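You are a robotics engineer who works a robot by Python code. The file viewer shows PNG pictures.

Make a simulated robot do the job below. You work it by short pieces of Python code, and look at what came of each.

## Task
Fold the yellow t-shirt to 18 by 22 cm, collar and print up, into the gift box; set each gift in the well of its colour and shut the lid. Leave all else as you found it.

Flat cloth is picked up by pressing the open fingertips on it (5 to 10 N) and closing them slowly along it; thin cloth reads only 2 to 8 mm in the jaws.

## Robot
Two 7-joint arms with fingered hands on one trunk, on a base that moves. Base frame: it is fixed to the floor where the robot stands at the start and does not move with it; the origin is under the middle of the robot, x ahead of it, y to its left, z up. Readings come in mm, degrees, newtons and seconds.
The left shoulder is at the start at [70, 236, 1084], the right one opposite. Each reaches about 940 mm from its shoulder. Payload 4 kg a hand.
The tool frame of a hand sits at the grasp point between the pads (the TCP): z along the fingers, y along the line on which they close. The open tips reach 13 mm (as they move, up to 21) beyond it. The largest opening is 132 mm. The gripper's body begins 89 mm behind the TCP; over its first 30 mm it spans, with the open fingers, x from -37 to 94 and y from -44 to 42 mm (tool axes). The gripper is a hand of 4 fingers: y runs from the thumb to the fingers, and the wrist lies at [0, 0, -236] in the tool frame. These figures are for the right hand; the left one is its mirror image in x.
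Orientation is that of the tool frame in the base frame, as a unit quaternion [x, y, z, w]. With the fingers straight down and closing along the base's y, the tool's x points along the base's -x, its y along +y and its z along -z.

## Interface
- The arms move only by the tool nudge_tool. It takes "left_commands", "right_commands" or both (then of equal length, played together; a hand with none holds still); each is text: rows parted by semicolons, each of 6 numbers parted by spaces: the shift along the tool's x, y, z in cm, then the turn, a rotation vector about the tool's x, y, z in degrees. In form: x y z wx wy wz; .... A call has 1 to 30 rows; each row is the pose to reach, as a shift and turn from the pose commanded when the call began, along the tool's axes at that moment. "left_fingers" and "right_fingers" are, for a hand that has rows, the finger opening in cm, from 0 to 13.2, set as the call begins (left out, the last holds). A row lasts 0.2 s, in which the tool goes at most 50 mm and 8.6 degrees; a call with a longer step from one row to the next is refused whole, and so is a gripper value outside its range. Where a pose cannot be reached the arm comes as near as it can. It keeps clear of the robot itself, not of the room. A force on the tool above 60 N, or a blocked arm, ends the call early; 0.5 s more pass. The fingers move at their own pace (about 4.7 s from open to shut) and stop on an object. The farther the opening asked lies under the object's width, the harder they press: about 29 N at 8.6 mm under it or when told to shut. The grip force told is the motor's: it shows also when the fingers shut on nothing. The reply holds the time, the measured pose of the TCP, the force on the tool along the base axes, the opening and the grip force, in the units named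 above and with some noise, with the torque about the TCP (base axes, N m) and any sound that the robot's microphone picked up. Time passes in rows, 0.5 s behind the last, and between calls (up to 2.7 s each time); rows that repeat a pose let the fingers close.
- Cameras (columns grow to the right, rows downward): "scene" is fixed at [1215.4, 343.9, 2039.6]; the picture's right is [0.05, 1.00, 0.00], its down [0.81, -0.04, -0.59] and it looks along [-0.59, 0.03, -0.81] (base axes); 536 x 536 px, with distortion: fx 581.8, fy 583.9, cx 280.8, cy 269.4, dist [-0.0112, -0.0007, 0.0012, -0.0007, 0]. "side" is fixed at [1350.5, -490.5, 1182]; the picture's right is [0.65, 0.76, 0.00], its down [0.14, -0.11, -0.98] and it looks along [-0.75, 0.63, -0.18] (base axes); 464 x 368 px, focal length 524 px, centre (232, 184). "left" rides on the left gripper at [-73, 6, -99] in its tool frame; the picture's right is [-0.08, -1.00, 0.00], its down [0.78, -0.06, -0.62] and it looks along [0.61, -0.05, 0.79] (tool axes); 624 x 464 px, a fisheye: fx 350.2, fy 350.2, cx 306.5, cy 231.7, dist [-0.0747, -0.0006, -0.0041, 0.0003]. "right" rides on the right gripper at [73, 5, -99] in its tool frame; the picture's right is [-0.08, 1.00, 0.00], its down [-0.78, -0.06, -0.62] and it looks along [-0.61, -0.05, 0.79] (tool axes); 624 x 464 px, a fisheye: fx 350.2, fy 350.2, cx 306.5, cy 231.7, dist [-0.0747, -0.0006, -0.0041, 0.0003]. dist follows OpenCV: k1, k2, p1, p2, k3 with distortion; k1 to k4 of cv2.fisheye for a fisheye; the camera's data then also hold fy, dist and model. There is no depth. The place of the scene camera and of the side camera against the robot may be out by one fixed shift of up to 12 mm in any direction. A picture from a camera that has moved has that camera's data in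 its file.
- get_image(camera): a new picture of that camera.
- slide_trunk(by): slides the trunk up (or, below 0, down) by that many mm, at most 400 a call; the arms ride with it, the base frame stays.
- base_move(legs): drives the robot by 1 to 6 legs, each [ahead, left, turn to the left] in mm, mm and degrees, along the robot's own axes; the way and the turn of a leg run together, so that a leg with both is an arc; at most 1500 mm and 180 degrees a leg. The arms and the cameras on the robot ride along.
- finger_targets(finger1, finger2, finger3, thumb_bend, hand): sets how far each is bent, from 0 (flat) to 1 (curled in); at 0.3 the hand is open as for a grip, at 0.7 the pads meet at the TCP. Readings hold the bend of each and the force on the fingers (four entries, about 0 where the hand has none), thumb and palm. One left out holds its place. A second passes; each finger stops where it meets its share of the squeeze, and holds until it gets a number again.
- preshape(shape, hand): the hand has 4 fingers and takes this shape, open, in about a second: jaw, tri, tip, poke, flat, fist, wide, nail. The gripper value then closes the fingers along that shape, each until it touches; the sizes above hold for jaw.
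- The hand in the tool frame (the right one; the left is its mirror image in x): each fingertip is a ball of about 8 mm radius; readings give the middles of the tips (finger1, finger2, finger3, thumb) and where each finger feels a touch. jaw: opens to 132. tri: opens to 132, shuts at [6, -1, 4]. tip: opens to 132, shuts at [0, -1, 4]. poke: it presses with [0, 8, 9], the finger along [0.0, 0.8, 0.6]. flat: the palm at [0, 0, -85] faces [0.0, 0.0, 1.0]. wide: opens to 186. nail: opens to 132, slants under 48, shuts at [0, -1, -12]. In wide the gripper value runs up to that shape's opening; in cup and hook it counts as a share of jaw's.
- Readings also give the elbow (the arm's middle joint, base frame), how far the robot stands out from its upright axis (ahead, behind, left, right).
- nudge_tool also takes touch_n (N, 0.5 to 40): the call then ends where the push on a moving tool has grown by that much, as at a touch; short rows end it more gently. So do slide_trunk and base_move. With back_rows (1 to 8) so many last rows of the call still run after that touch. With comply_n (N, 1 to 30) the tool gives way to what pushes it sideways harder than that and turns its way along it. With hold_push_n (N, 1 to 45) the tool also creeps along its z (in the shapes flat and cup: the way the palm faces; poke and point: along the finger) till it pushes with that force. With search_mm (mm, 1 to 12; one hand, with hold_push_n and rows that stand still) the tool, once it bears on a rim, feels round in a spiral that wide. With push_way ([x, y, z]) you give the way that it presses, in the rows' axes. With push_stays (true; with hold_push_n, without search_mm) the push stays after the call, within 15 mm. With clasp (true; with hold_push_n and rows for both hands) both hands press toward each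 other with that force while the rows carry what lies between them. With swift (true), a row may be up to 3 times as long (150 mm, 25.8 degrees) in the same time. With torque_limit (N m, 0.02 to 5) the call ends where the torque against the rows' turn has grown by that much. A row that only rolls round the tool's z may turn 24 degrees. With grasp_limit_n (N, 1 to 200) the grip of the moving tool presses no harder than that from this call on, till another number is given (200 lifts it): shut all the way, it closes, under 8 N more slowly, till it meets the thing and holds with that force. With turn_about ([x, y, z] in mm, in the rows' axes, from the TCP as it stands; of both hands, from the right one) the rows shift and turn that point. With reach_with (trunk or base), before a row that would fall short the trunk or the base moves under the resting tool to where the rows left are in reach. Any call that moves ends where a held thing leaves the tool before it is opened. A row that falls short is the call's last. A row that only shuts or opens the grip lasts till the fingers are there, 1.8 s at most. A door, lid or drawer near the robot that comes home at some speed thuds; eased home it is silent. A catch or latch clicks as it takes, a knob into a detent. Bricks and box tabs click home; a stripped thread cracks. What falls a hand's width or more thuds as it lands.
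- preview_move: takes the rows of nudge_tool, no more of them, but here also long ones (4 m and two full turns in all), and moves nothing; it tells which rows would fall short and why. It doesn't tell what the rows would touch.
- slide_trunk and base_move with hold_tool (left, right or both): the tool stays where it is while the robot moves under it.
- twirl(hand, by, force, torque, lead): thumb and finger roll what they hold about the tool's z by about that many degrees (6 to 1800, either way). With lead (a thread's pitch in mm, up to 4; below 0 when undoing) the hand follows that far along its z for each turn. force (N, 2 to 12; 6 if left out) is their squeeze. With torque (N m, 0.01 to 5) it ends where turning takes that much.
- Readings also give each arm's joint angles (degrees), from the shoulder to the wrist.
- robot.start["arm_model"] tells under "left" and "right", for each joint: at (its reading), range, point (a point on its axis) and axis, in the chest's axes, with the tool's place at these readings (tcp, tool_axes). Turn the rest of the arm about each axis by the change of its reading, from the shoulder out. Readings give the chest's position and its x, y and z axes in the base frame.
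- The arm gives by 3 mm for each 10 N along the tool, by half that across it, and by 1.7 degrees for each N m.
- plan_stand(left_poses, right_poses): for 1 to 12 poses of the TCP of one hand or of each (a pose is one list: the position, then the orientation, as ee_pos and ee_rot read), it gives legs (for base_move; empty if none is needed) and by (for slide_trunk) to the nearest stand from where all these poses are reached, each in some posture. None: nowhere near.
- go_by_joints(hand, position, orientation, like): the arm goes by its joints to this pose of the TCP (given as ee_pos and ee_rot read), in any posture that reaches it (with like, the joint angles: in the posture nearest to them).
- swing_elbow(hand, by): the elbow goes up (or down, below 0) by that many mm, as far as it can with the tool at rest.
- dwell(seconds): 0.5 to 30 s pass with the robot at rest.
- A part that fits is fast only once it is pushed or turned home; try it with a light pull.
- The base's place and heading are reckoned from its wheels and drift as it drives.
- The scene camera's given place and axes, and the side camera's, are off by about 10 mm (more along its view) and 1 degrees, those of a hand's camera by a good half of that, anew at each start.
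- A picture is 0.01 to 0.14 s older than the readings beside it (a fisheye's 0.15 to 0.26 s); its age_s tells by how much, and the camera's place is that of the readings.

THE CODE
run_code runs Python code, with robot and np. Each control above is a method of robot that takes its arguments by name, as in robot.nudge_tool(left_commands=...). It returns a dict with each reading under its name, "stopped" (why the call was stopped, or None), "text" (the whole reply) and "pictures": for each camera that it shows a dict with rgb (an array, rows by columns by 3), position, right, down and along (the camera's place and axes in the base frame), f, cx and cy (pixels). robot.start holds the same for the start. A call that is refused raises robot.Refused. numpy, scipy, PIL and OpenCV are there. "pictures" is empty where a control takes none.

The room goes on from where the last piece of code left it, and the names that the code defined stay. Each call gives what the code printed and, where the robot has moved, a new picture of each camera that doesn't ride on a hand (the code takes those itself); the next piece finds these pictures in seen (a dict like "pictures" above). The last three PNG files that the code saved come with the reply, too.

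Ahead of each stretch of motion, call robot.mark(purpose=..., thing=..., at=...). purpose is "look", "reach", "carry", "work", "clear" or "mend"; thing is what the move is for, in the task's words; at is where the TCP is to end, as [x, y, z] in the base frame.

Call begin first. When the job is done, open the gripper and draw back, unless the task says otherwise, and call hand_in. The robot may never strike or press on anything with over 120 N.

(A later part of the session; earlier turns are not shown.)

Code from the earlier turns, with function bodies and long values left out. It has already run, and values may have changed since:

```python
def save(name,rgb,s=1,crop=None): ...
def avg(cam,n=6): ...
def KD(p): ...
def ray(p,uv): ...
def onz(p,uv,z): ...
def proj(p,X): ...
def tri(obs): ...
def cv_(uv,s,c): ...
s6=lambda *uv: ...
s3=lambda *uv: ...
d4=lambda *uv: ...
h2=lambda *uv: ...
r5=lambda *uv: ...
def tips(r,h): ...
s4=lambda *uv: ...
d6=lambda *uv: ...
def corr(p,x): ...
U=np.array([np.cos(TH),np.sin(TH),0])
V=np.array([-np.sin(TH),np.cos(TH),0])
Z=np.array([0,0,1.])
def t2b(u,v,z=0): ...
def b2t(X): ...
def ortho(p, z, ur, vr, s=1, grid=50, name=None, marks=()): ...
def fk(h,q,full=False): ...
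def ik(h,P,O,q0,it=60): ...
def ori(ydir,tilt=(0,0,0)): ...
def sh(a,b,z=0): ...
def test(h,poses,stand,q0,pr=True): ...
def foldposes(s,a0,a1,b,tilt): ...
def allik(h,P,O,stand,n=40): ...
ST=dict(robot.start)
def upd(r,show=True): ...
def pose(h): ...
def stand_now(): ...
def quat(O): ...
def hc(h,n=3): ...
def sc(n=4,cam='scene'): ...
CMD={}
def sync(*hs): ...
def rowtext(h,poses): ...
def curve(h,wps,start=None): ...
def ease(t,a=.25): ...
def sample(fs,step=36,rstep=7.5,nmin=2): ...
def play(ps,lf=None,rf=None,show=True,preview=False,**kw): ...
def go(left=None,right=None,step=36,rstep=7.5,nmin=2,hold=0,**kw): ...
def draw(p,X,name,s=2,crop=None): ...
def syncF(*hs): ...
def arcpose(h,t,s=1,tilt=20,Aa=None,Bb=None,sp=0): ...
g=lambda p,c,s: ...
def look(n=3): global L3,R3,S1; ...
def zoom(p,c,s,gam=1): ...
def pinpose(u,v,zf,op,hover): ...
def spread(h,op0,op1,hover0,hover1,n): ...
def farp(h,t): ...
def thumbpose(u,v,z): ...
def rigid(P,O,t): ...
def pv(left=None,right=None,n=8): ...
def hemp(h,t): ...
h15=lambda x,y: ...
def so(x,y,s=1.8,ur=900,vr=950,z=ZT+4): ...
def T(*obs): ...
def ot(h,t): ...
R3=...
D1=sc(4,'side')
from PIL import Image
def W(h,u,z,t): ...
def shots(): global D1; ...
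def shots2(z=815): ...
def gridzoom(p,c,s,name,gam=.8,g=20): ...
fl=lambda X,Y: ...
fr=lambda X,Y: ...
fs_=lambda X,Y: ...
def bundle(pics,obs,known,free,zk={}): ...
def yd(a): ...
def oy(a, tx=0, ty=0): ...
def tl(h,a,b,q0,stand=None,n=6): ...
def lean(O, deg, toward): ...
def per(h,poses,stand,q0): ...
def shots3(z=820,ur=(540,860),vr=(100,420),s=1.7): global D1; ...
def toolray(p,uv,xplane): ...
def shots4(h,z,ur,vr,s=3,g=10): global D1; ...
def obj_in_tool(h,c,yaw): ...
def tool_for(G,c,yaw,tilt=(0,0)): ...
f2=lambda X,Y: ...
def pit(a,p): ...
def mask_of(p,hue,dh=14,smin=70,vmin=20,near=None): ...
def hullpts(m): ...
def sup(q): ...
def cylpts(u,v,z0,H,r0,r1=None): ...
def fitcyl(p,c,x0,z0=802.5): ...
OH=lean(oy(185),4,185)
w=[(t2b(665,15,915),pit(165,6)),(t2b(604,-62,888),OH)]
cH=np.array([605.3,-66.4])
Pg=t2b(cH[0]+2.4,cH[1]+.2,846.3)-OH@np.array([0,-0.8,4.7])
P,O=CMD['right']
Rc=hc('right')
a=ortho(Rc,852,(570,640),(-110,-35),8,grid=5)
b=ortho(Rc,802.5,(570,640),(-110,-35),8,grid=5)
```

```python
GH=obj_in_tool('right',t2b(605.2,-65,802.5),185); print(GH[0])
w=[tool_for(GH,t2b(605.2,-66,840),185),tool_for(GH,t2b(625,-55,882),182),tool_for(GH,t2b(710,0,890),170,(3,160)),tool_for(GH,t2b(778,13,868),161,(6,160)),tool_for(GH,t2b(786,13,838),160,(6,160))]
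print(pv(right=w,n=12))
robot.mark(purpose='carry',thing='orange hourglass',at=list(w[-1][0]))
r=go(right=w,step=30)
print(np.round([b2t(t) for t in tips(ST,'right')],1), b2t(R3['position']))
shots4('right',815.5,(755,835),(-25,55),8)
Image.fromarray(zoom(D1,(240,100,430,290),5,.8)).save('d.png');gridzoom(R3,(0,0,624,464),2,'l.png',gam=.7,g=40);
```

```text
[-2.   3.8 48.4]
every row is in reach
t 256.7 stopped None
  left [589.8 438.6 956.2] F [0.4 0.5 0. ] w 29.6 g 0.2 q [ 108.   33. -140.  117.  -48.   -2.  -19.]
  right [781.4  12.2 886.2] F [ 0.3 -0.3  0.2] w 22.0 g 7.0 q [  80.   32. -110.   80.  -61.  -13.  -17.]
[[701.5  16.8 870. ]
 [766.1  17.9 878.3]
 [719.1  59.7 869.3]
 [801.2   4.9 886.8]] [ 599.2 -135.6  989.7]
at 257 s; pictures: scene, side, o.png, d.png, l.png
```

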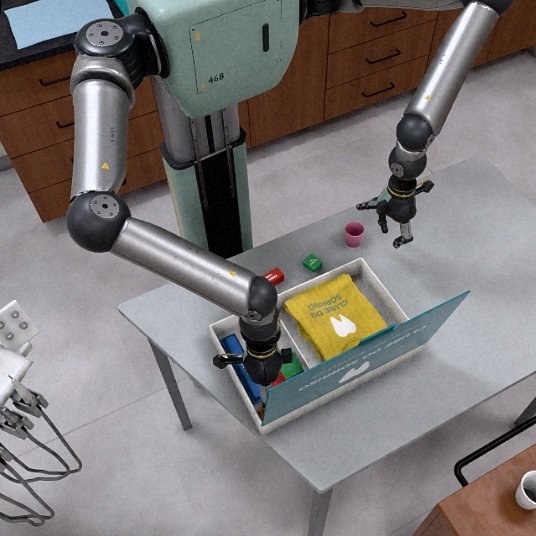

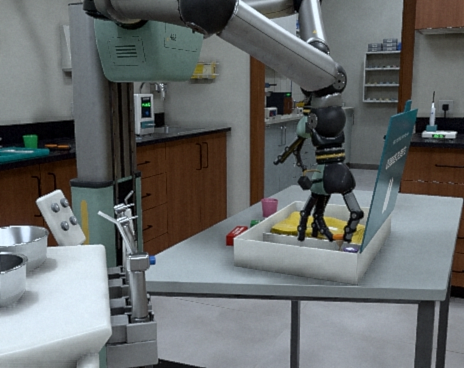

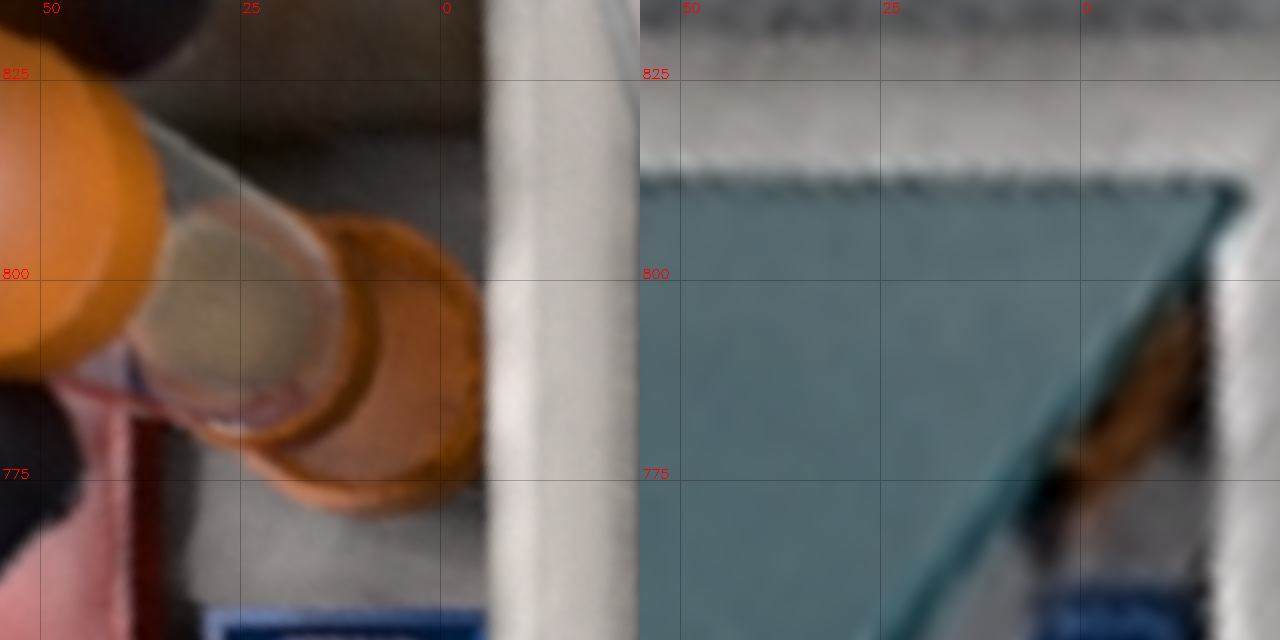

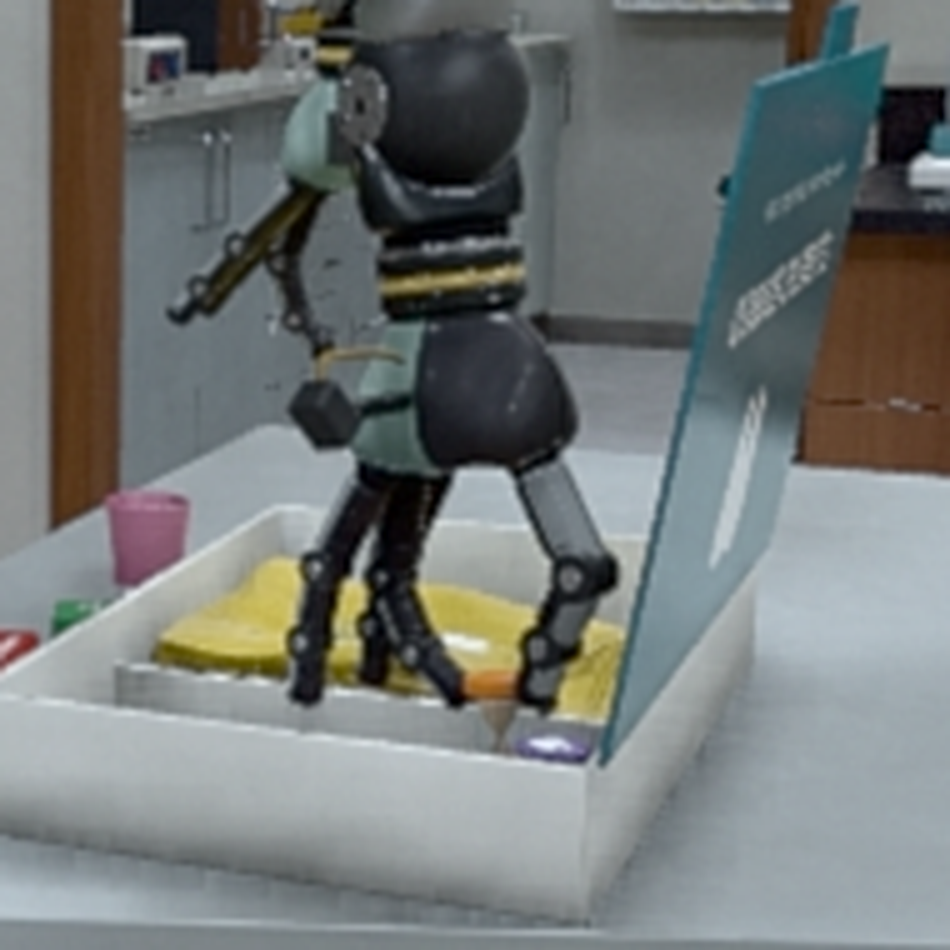

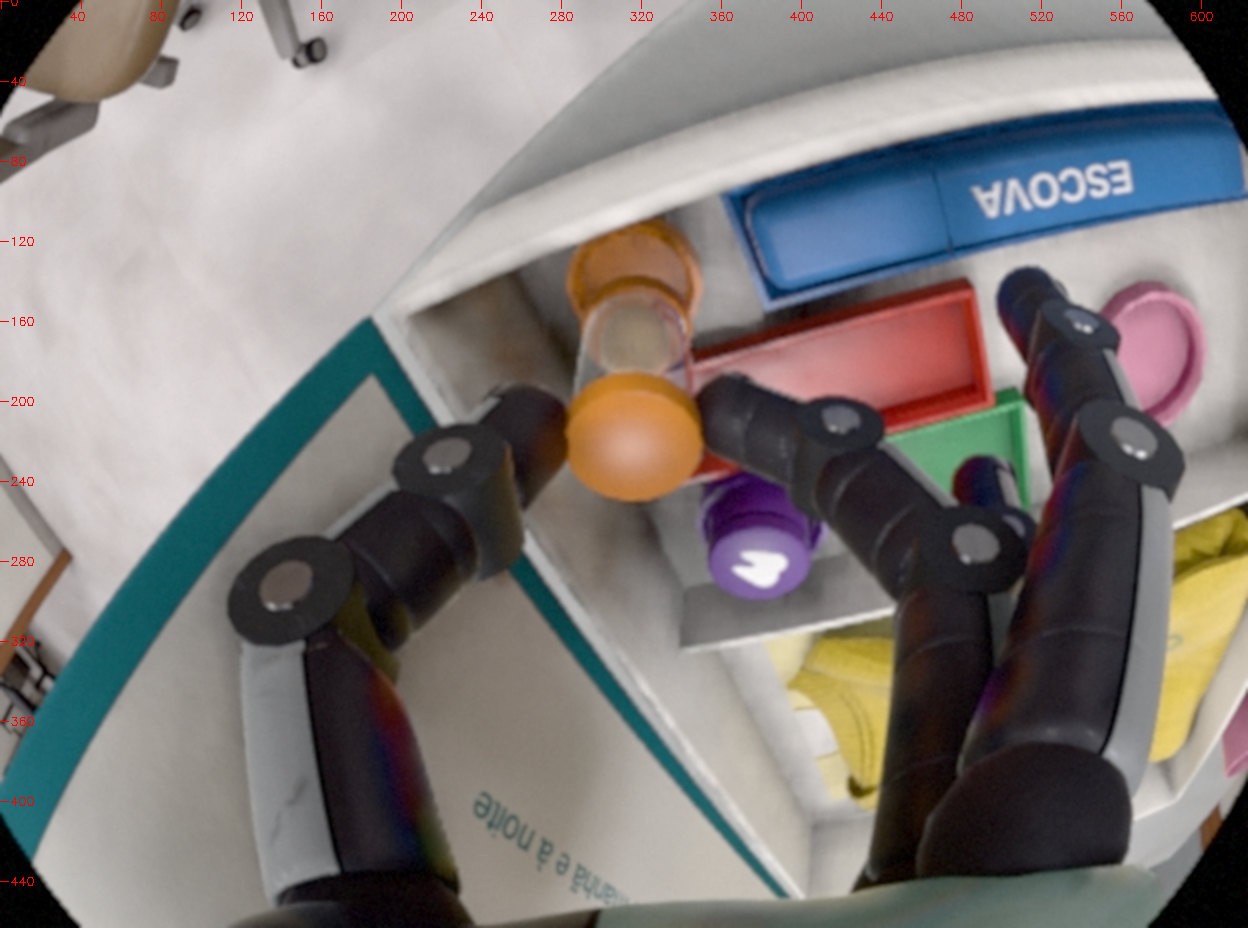

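```python
cW=(789.0,10.8)
robot.mark(purpose='carry',thing='orange hourglass',at=list(tool_for(GH,t2b(*cW,808),160,(7,160))[0]))
r=go(right=[tool_for(GH,t2b(*cW,821),160,(7,160))],step=9)
r=go(right=[tool_for(GH,t2b(*cW,805),160,(7,160))],step=3.5,touch_n=2)
P,O=pose('right'); print(b2t(P+O@GH[0])); print(ST['right_finger forces'],ST.get('right_touch')); print(np.round([b2t(t) for t in tips(ST,'right')],1))
Rc=hc('right'); gridzoom(Rc,(130,40,530,340),3,'l.png',gam=.65,g=40);
```

```text
t 257.4 stopped None
  left [590.  438.4 956.2] F [0.4 0.4 0.1] w 29.6 g 0.1 q [ 108.   33. -140.  117.  -48.   -2.  -19.]
  right [783.1  10.2 869.1] F [0.1 0.3 0.3] w 22.0 g 7.0 q [  79.   32. -111.   79.  -58.  -14.  -18.]
t 259.4 stopped stopped in row 7 (right hand): the force on the tool changed by as much as was asked; the commanded pose now lies on the row's line, as far along as the tool got
  left [590.  438.7 956.1] F [ 0.3  0.5 -0.1] w 29.6 g 0.1 q [ 108.   33. -140.  116.  -48.   -2.  -19.]
  right [783.8  10.2 855.8] F [ 0.3 -0.   1.5] w 22.0 g 6.9 q [  77.   31. -111.   77.  -57.  -14.  -19.]
[789.2  10.5 807.6]
[0.0, 6.5, 0.0, 0.1, 6.7, 0.0] [None, [-1.2, 13.0, 5.7], None, [-0.9, -14.1, 2.8]]
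[[705.3  14.8 838.2]
 [767.1  16.3 847.7]
 [722.   57.8 837.9]
 [803.2   3.4 856.4]]
at 259 s; pictures: scene, side, l.png
```

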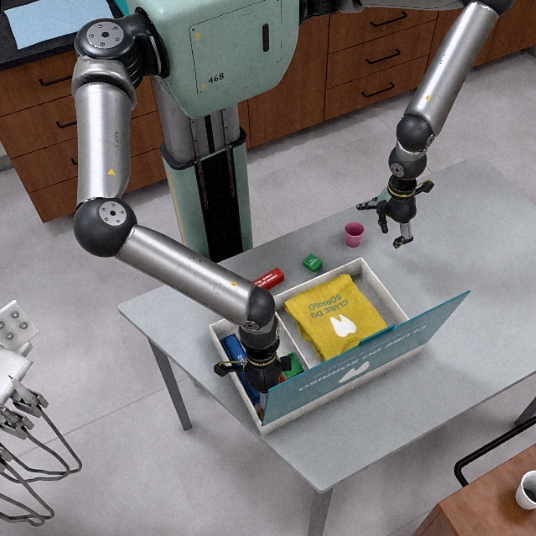

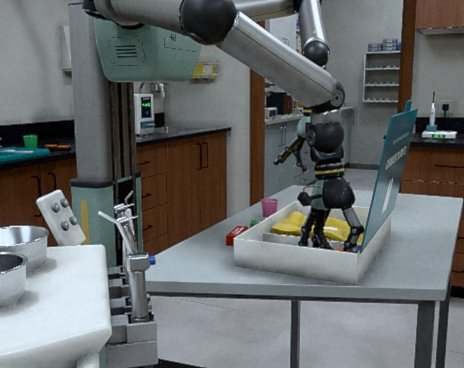

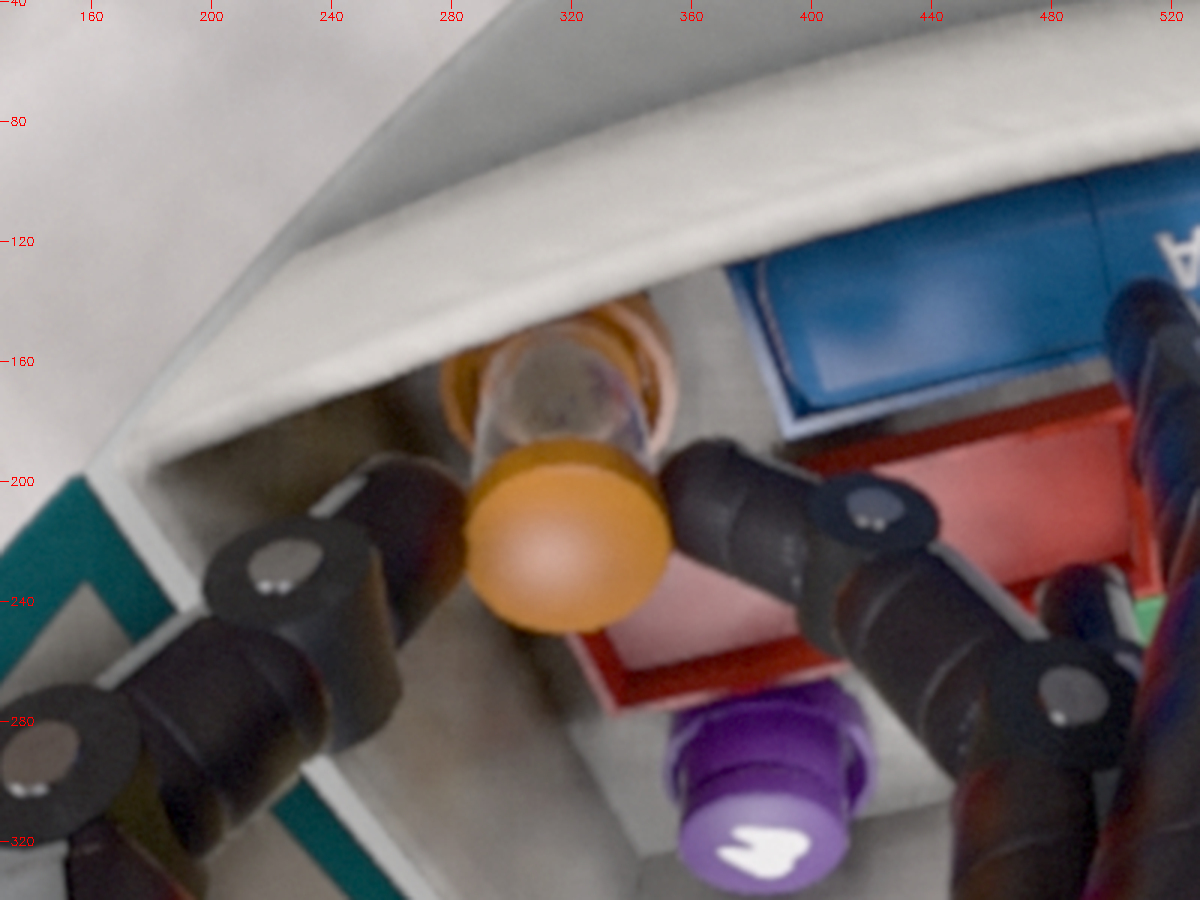

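```python
sync('right'); P,O=CMD['right']
robot.mark(purpose='clear',thing='orange hourglass',at=list(t2b(720,45,915)))
r=play({'right':[(P,O)]*4},rf=35)
print(ST['right_finger forces'])
r=go(right=[(P+20*Z,O),(P+42*Z-10*U+3*V,O),(t2b(720,45,915),lean(oy(168),6,168))],step=20)
shots4('right',816,(690,835),(-25,150),4)
gridzoom(R3,(0,0,624,464),2,'l.png',gam=.7,g=40);
```

```text
t 261.4 stopped None
  left [589.9 438.6 956.2] F [0.3 0.5 0.1] w 29.6 g 0.2 q [ 108.   33. -140.  116.  -48.   -2.  -19.]
  right [783.8  10.1 855.6] F [ 0.3 -0.1  0.6] w 34.0 g 0.2 q [  77.   31. -111.   77.  -57.  -14.  -19.]
[0.0, 0.0, 0.0, 0.1, 0.0, 0.0]
t 263.5 stopped None
  left [590.1 438.7 956.1] F [0.2 0.5 0.2] w 29.6 g 0.1 q [ 108.   33. -140.  116.  -48.   -2.  -19.]
  right [719.3  45.2 915.1] F [0.2 0.1 0.8] w 34.0 g 0.1 q [  82.   35. -108.   94.  -67.  -14.  -14.]
at 263 s; pictures: scene, side, o.png, d.png, l.png
```

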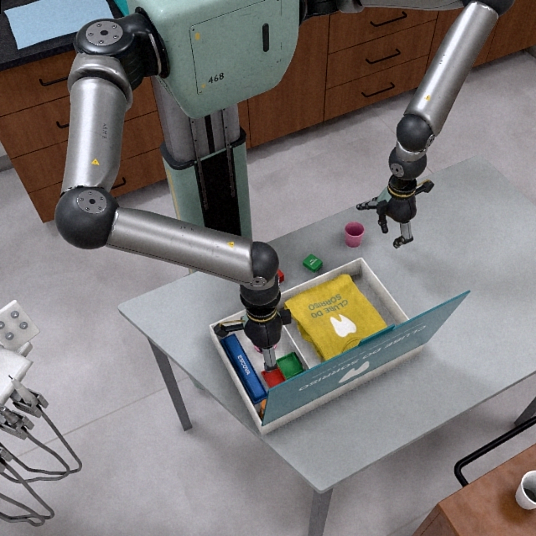

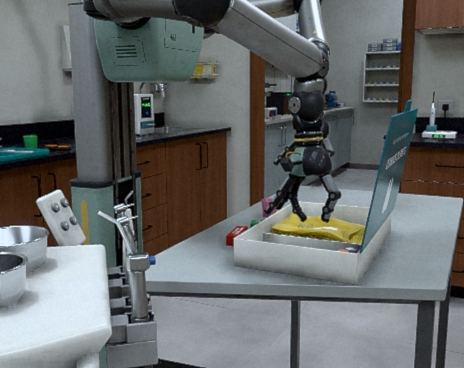

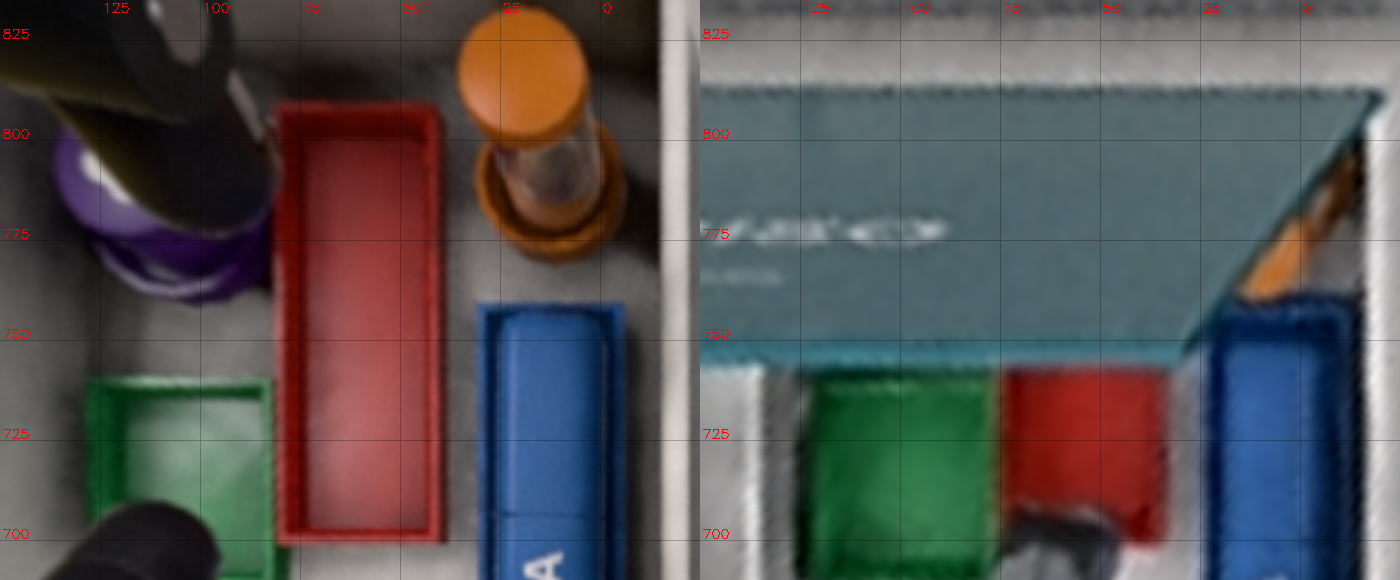

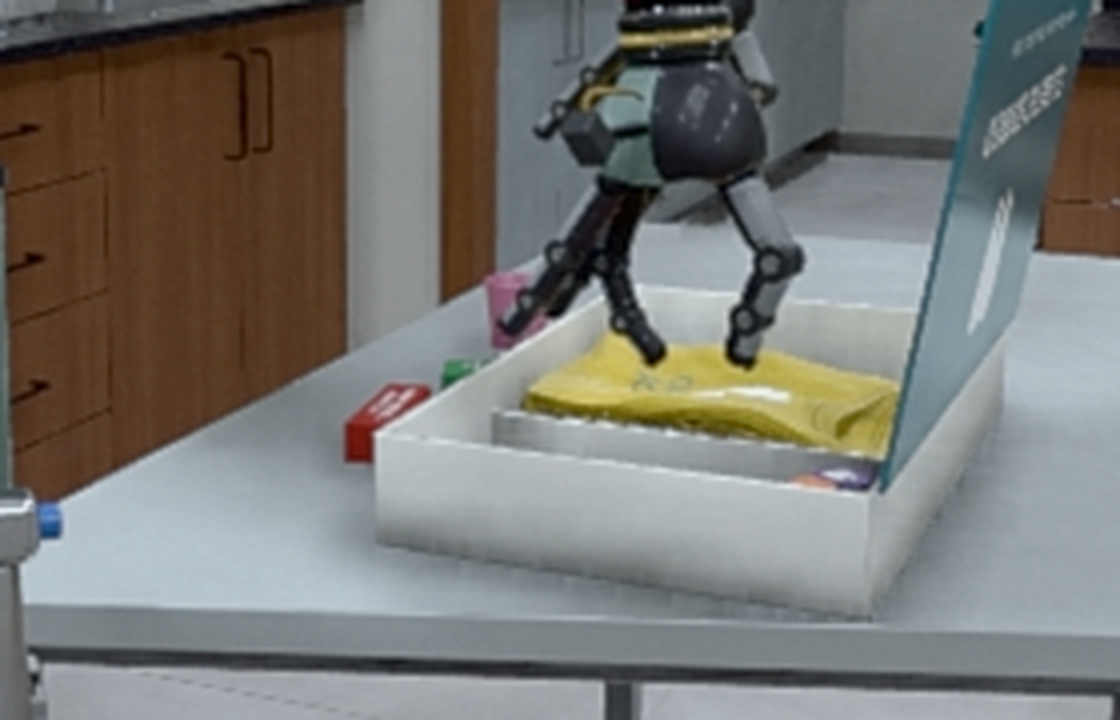

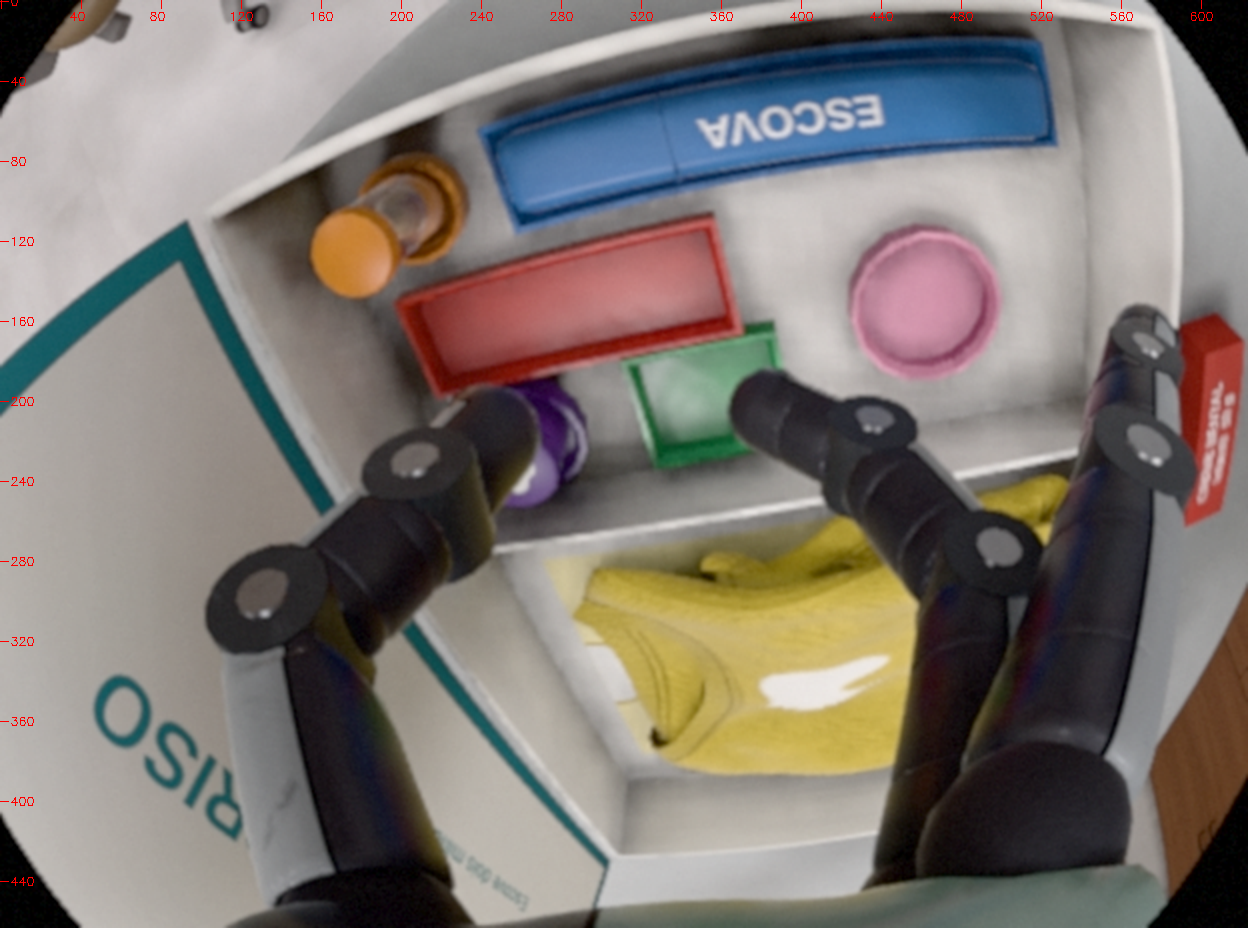

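```python
Rw6=R3
w=[(t2b(600,100,915),oy(178)),(t2b(500,135,890),oy(186)),(t2b(480,140,868),oy(187))]
print(pv(right=w))
robot.mark(purpose='reach',thing='red toothpaste carton',at=list(w[-1][0]))
r=upd(robot.preshape(shape='jaw',hand='right'),False)
r=go(right=w,step=26,rf=48)
shots4('right',830,(440,520),(85,225),6)
```

```text
every row is in reach
t 268.2 stopped None
  left [589.8 439.1 956.1] F [0.4 0.5 0.2] w 29.6 g 0.0 q [ 108.   33. -139.  116.  -48.   -2.  -19.]
  right [479.6 140.  866.8] F [ 0.2 -0.2 -0.2] w 48.4 g 0.1 q [  72.   22. -115.  118.  -70.  -30.    3.]
at 268 s; pictures: scene, side, o.png, d.png, l.png
```

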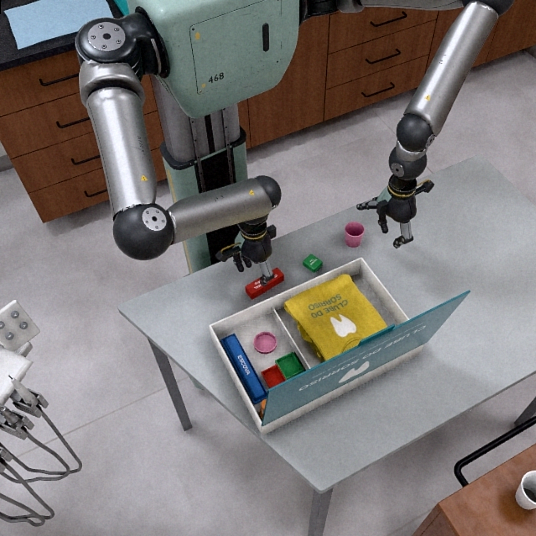

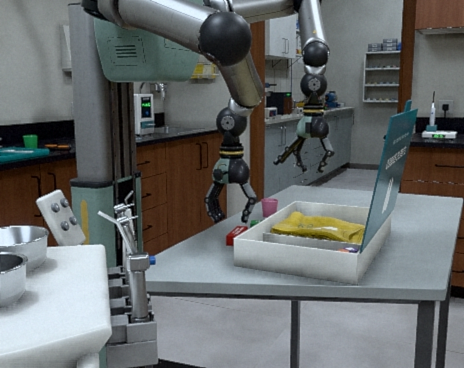

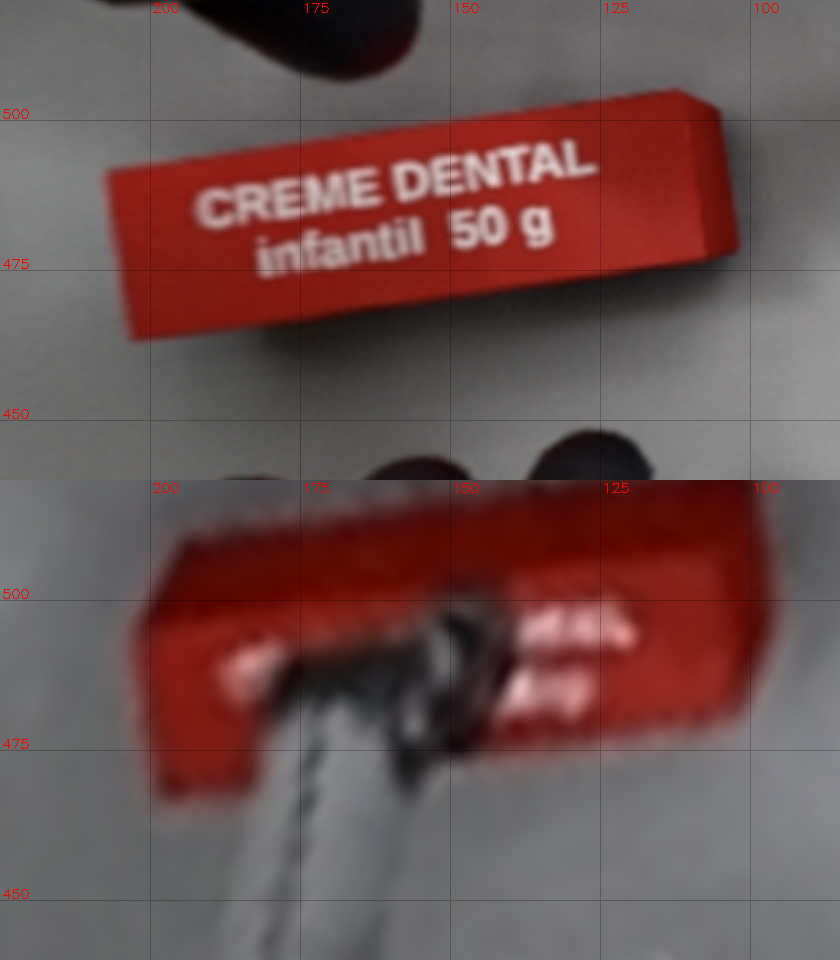

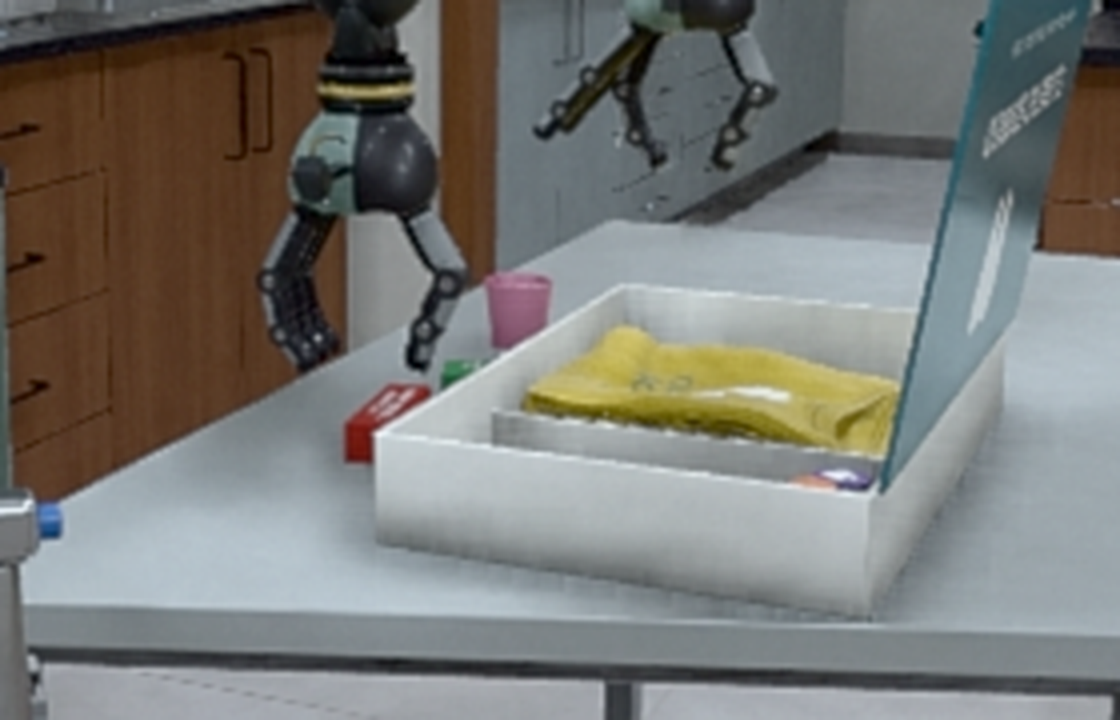

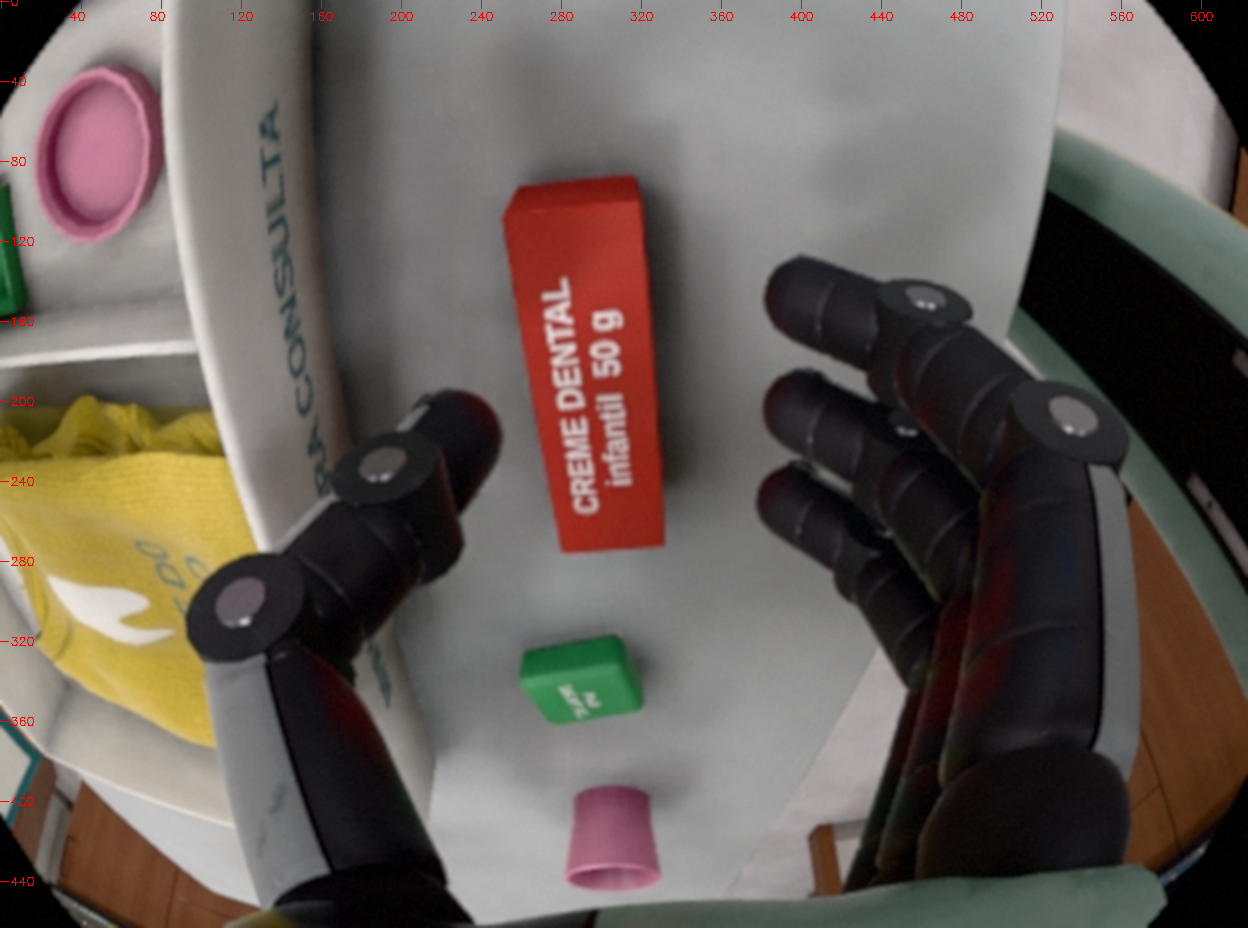

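```python
Rp2=R3
OR_=oy(188.1); cR=t2b(484.2,158.3,802.5)
Pg=cR+15*OR_[:,0]-1.6*OR_[:,1]+24.5*Z
robot.mark(purpose='reach',thing='red toothpaste carton',at=list(Pg))
r=go(right=[(Pg+20*Z,OR_),(Pg,OR_)],step=14,rf=41)
print(np.round([b2t(t) for t in tips(ST,'right')],1))
P,O=CMD['right']
r=play({'right':[(P,O)]*4},rf=15,grasp_limit_n=6)
print(ST['right_finger forces'],ST['right_fingertips'],ST.get('right_touch'))
Rc=hc('right'); a=ortho(Rc,829,(450,520),(90,225),8,grid=5,name='o.png')
gridzoom(Rc,(130,40,490,340),3,'l.png',gam=.8,g=40);
```

```text
t 269.6 stopped None
  left [589.9 439.  956.1] F [ 0.4  0.4 -0.1] w 29.6 g 0.0 q [ 108.   33. -139.  116.  -48.   -2.  -19.]
  right [487.  142.6 825.7] F [0.1 0.3 0.2] w 41.6 g 0.0 q [  68.   21. -116.  111.  -65.  -31.   -5.]
[[461.7 115.8 820.6]
 [458.3 137.7 821.1]
 [454.9 160.8 820.9]
 [516.7 147.1 820.8]]
t 270.9 stopped None
  left [589.8 439.1 956.1] F [0.4 0.4 0. ] w 29.6 g 0.1 q [ 108.   33. -139.  116.  -48.   -2.  -19.]
  right [486.8 142.5 825.8] F [0.1 0.3 0.2] w 26.8 g 6.1 q [  68.   21. -116.  111.  -65.  -31.   -5.]
[1.7, 1.7, 1.7, 0.0, 4.9, 0.0] [[22.6, 21.6, 4.4], [0.2, 22.2, 4.9], [-23.2, 21.1, 5.4], [-0.4, -21.9, 3.4]] [[22.3, 14.7, 5.3], [-0.3, 15.2, 4.5], [-23.4, 15.2, 4.9], [0.4, -15.2, 4.7]]
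at 271 s; pictures: scene, side, o.png, l.png
```

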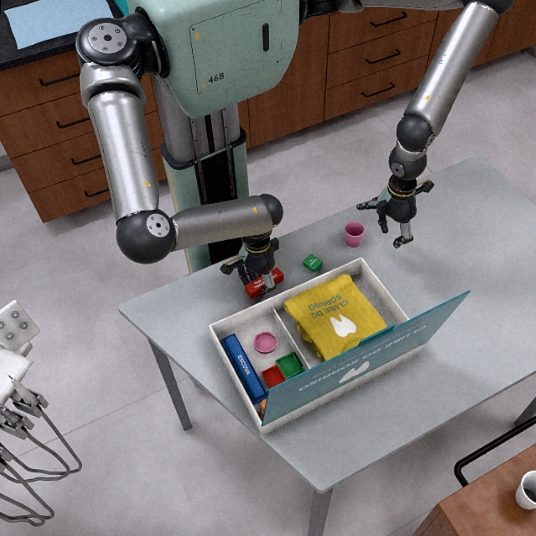

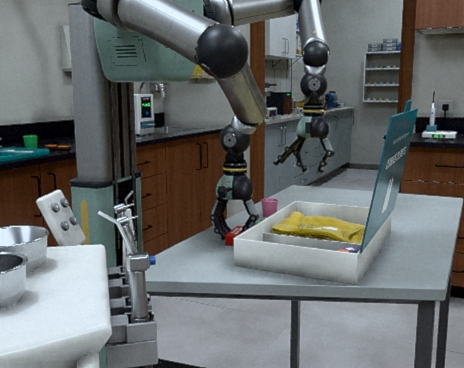

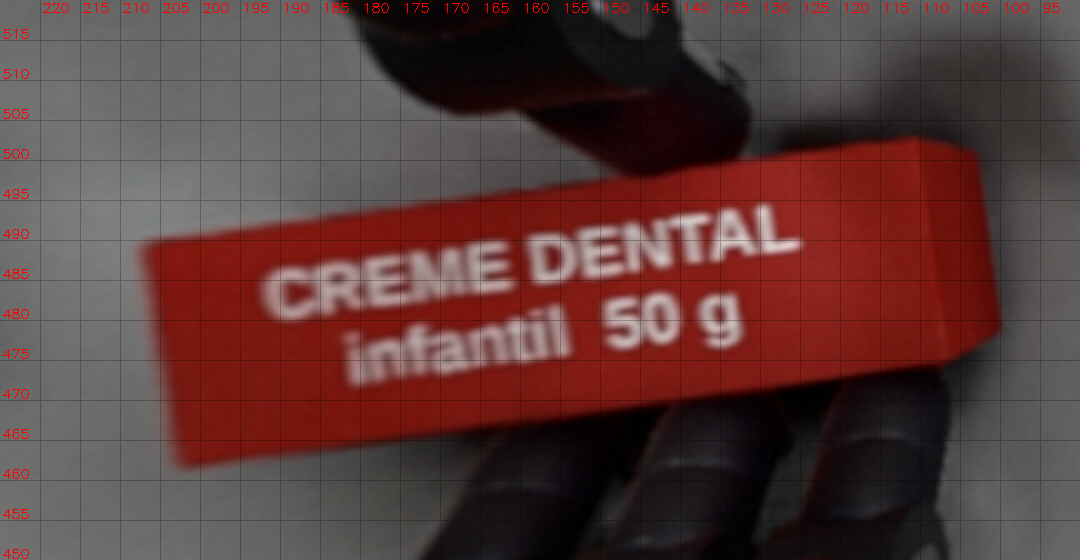

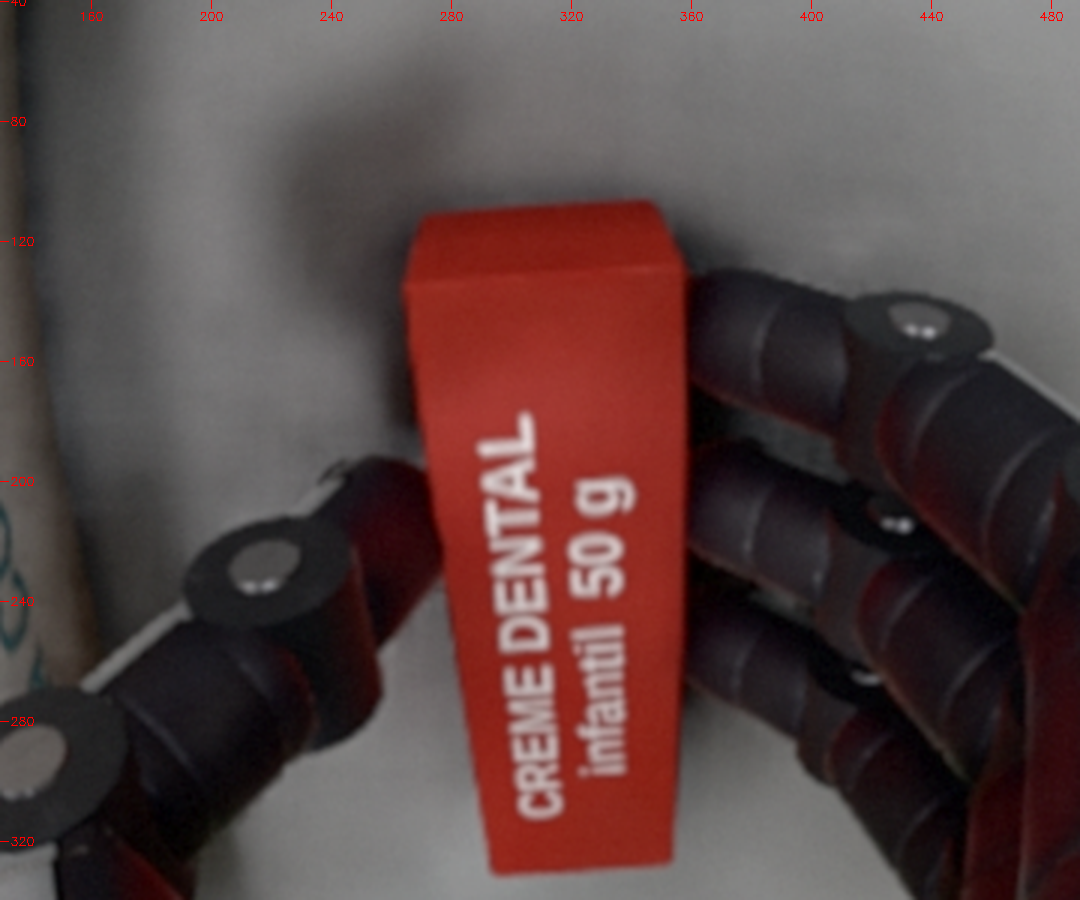

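```python
GR=obj_in_tool('right',t2b(482.2,156.8,802.5),97.9); print(GR[0])
w=[tool_for(GR,t2b(482,156,835),97.9),tool_for(GR,t2b(505,148,882),88),tool_for(GR,t2b(620,100,892),40),tool_for(GR,t2b(735,64,872),3),tool_for(GR,t2b(751,61,842),0)]
print(pv(right=w,n=12))
robot.mark(purpose='carry',thing='red toothpaste carton',at=list(w[-1][0]))
r=go(right=w,step=30,rstep=7.5)
print(np.round([b2t(t) for t in tips(ST,'right')],1),ST['right_finger forces'])
look(); print(b2t(R3['position']))
P,O=pose('right'); c=b2t(P+O@GR[0]); print(c)
a=ortho(R3,816,(680,830),(20,135),5,grid=10); b=ortho(R3,c[2]+26.5,(680,830),(20,135),5,grid=10); Image.fromarray(np.hstack([a,b])).save('o.png')
gridzoom(R3,(0,0,624,464),2,'l.png',gam=.7,g=40);
```

```text
[-15.    2.6  23.2]
every row is in reach
t 275.4 stopped None
  left [590.  438.7 956.1] F [ 0.5  0.5 -0.1] w 29.6 g 0.1 q [ 108.   33. -139.  117.  -48.   -2.  -19.]
  right [735.6  58.2 864. ] F [ 0.  -0.2 -0.9] w 26.8 g 5.9 q [  75.   28. -104.   77.  -66.   -8.   53.]
[[713.   79.7 859.6]
 [735.4  80.4 859. ]
 [758.8  79.3 858.5]
 [736.   36.3 860.7]] [1.7, 1.6, 1.7, 0.1, 4.9, 0.0]
[662.7  62.1 965.3]
[750.5  60.7 840.8]
at 275 s; pictures: scene, side, o.png, l.png
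```

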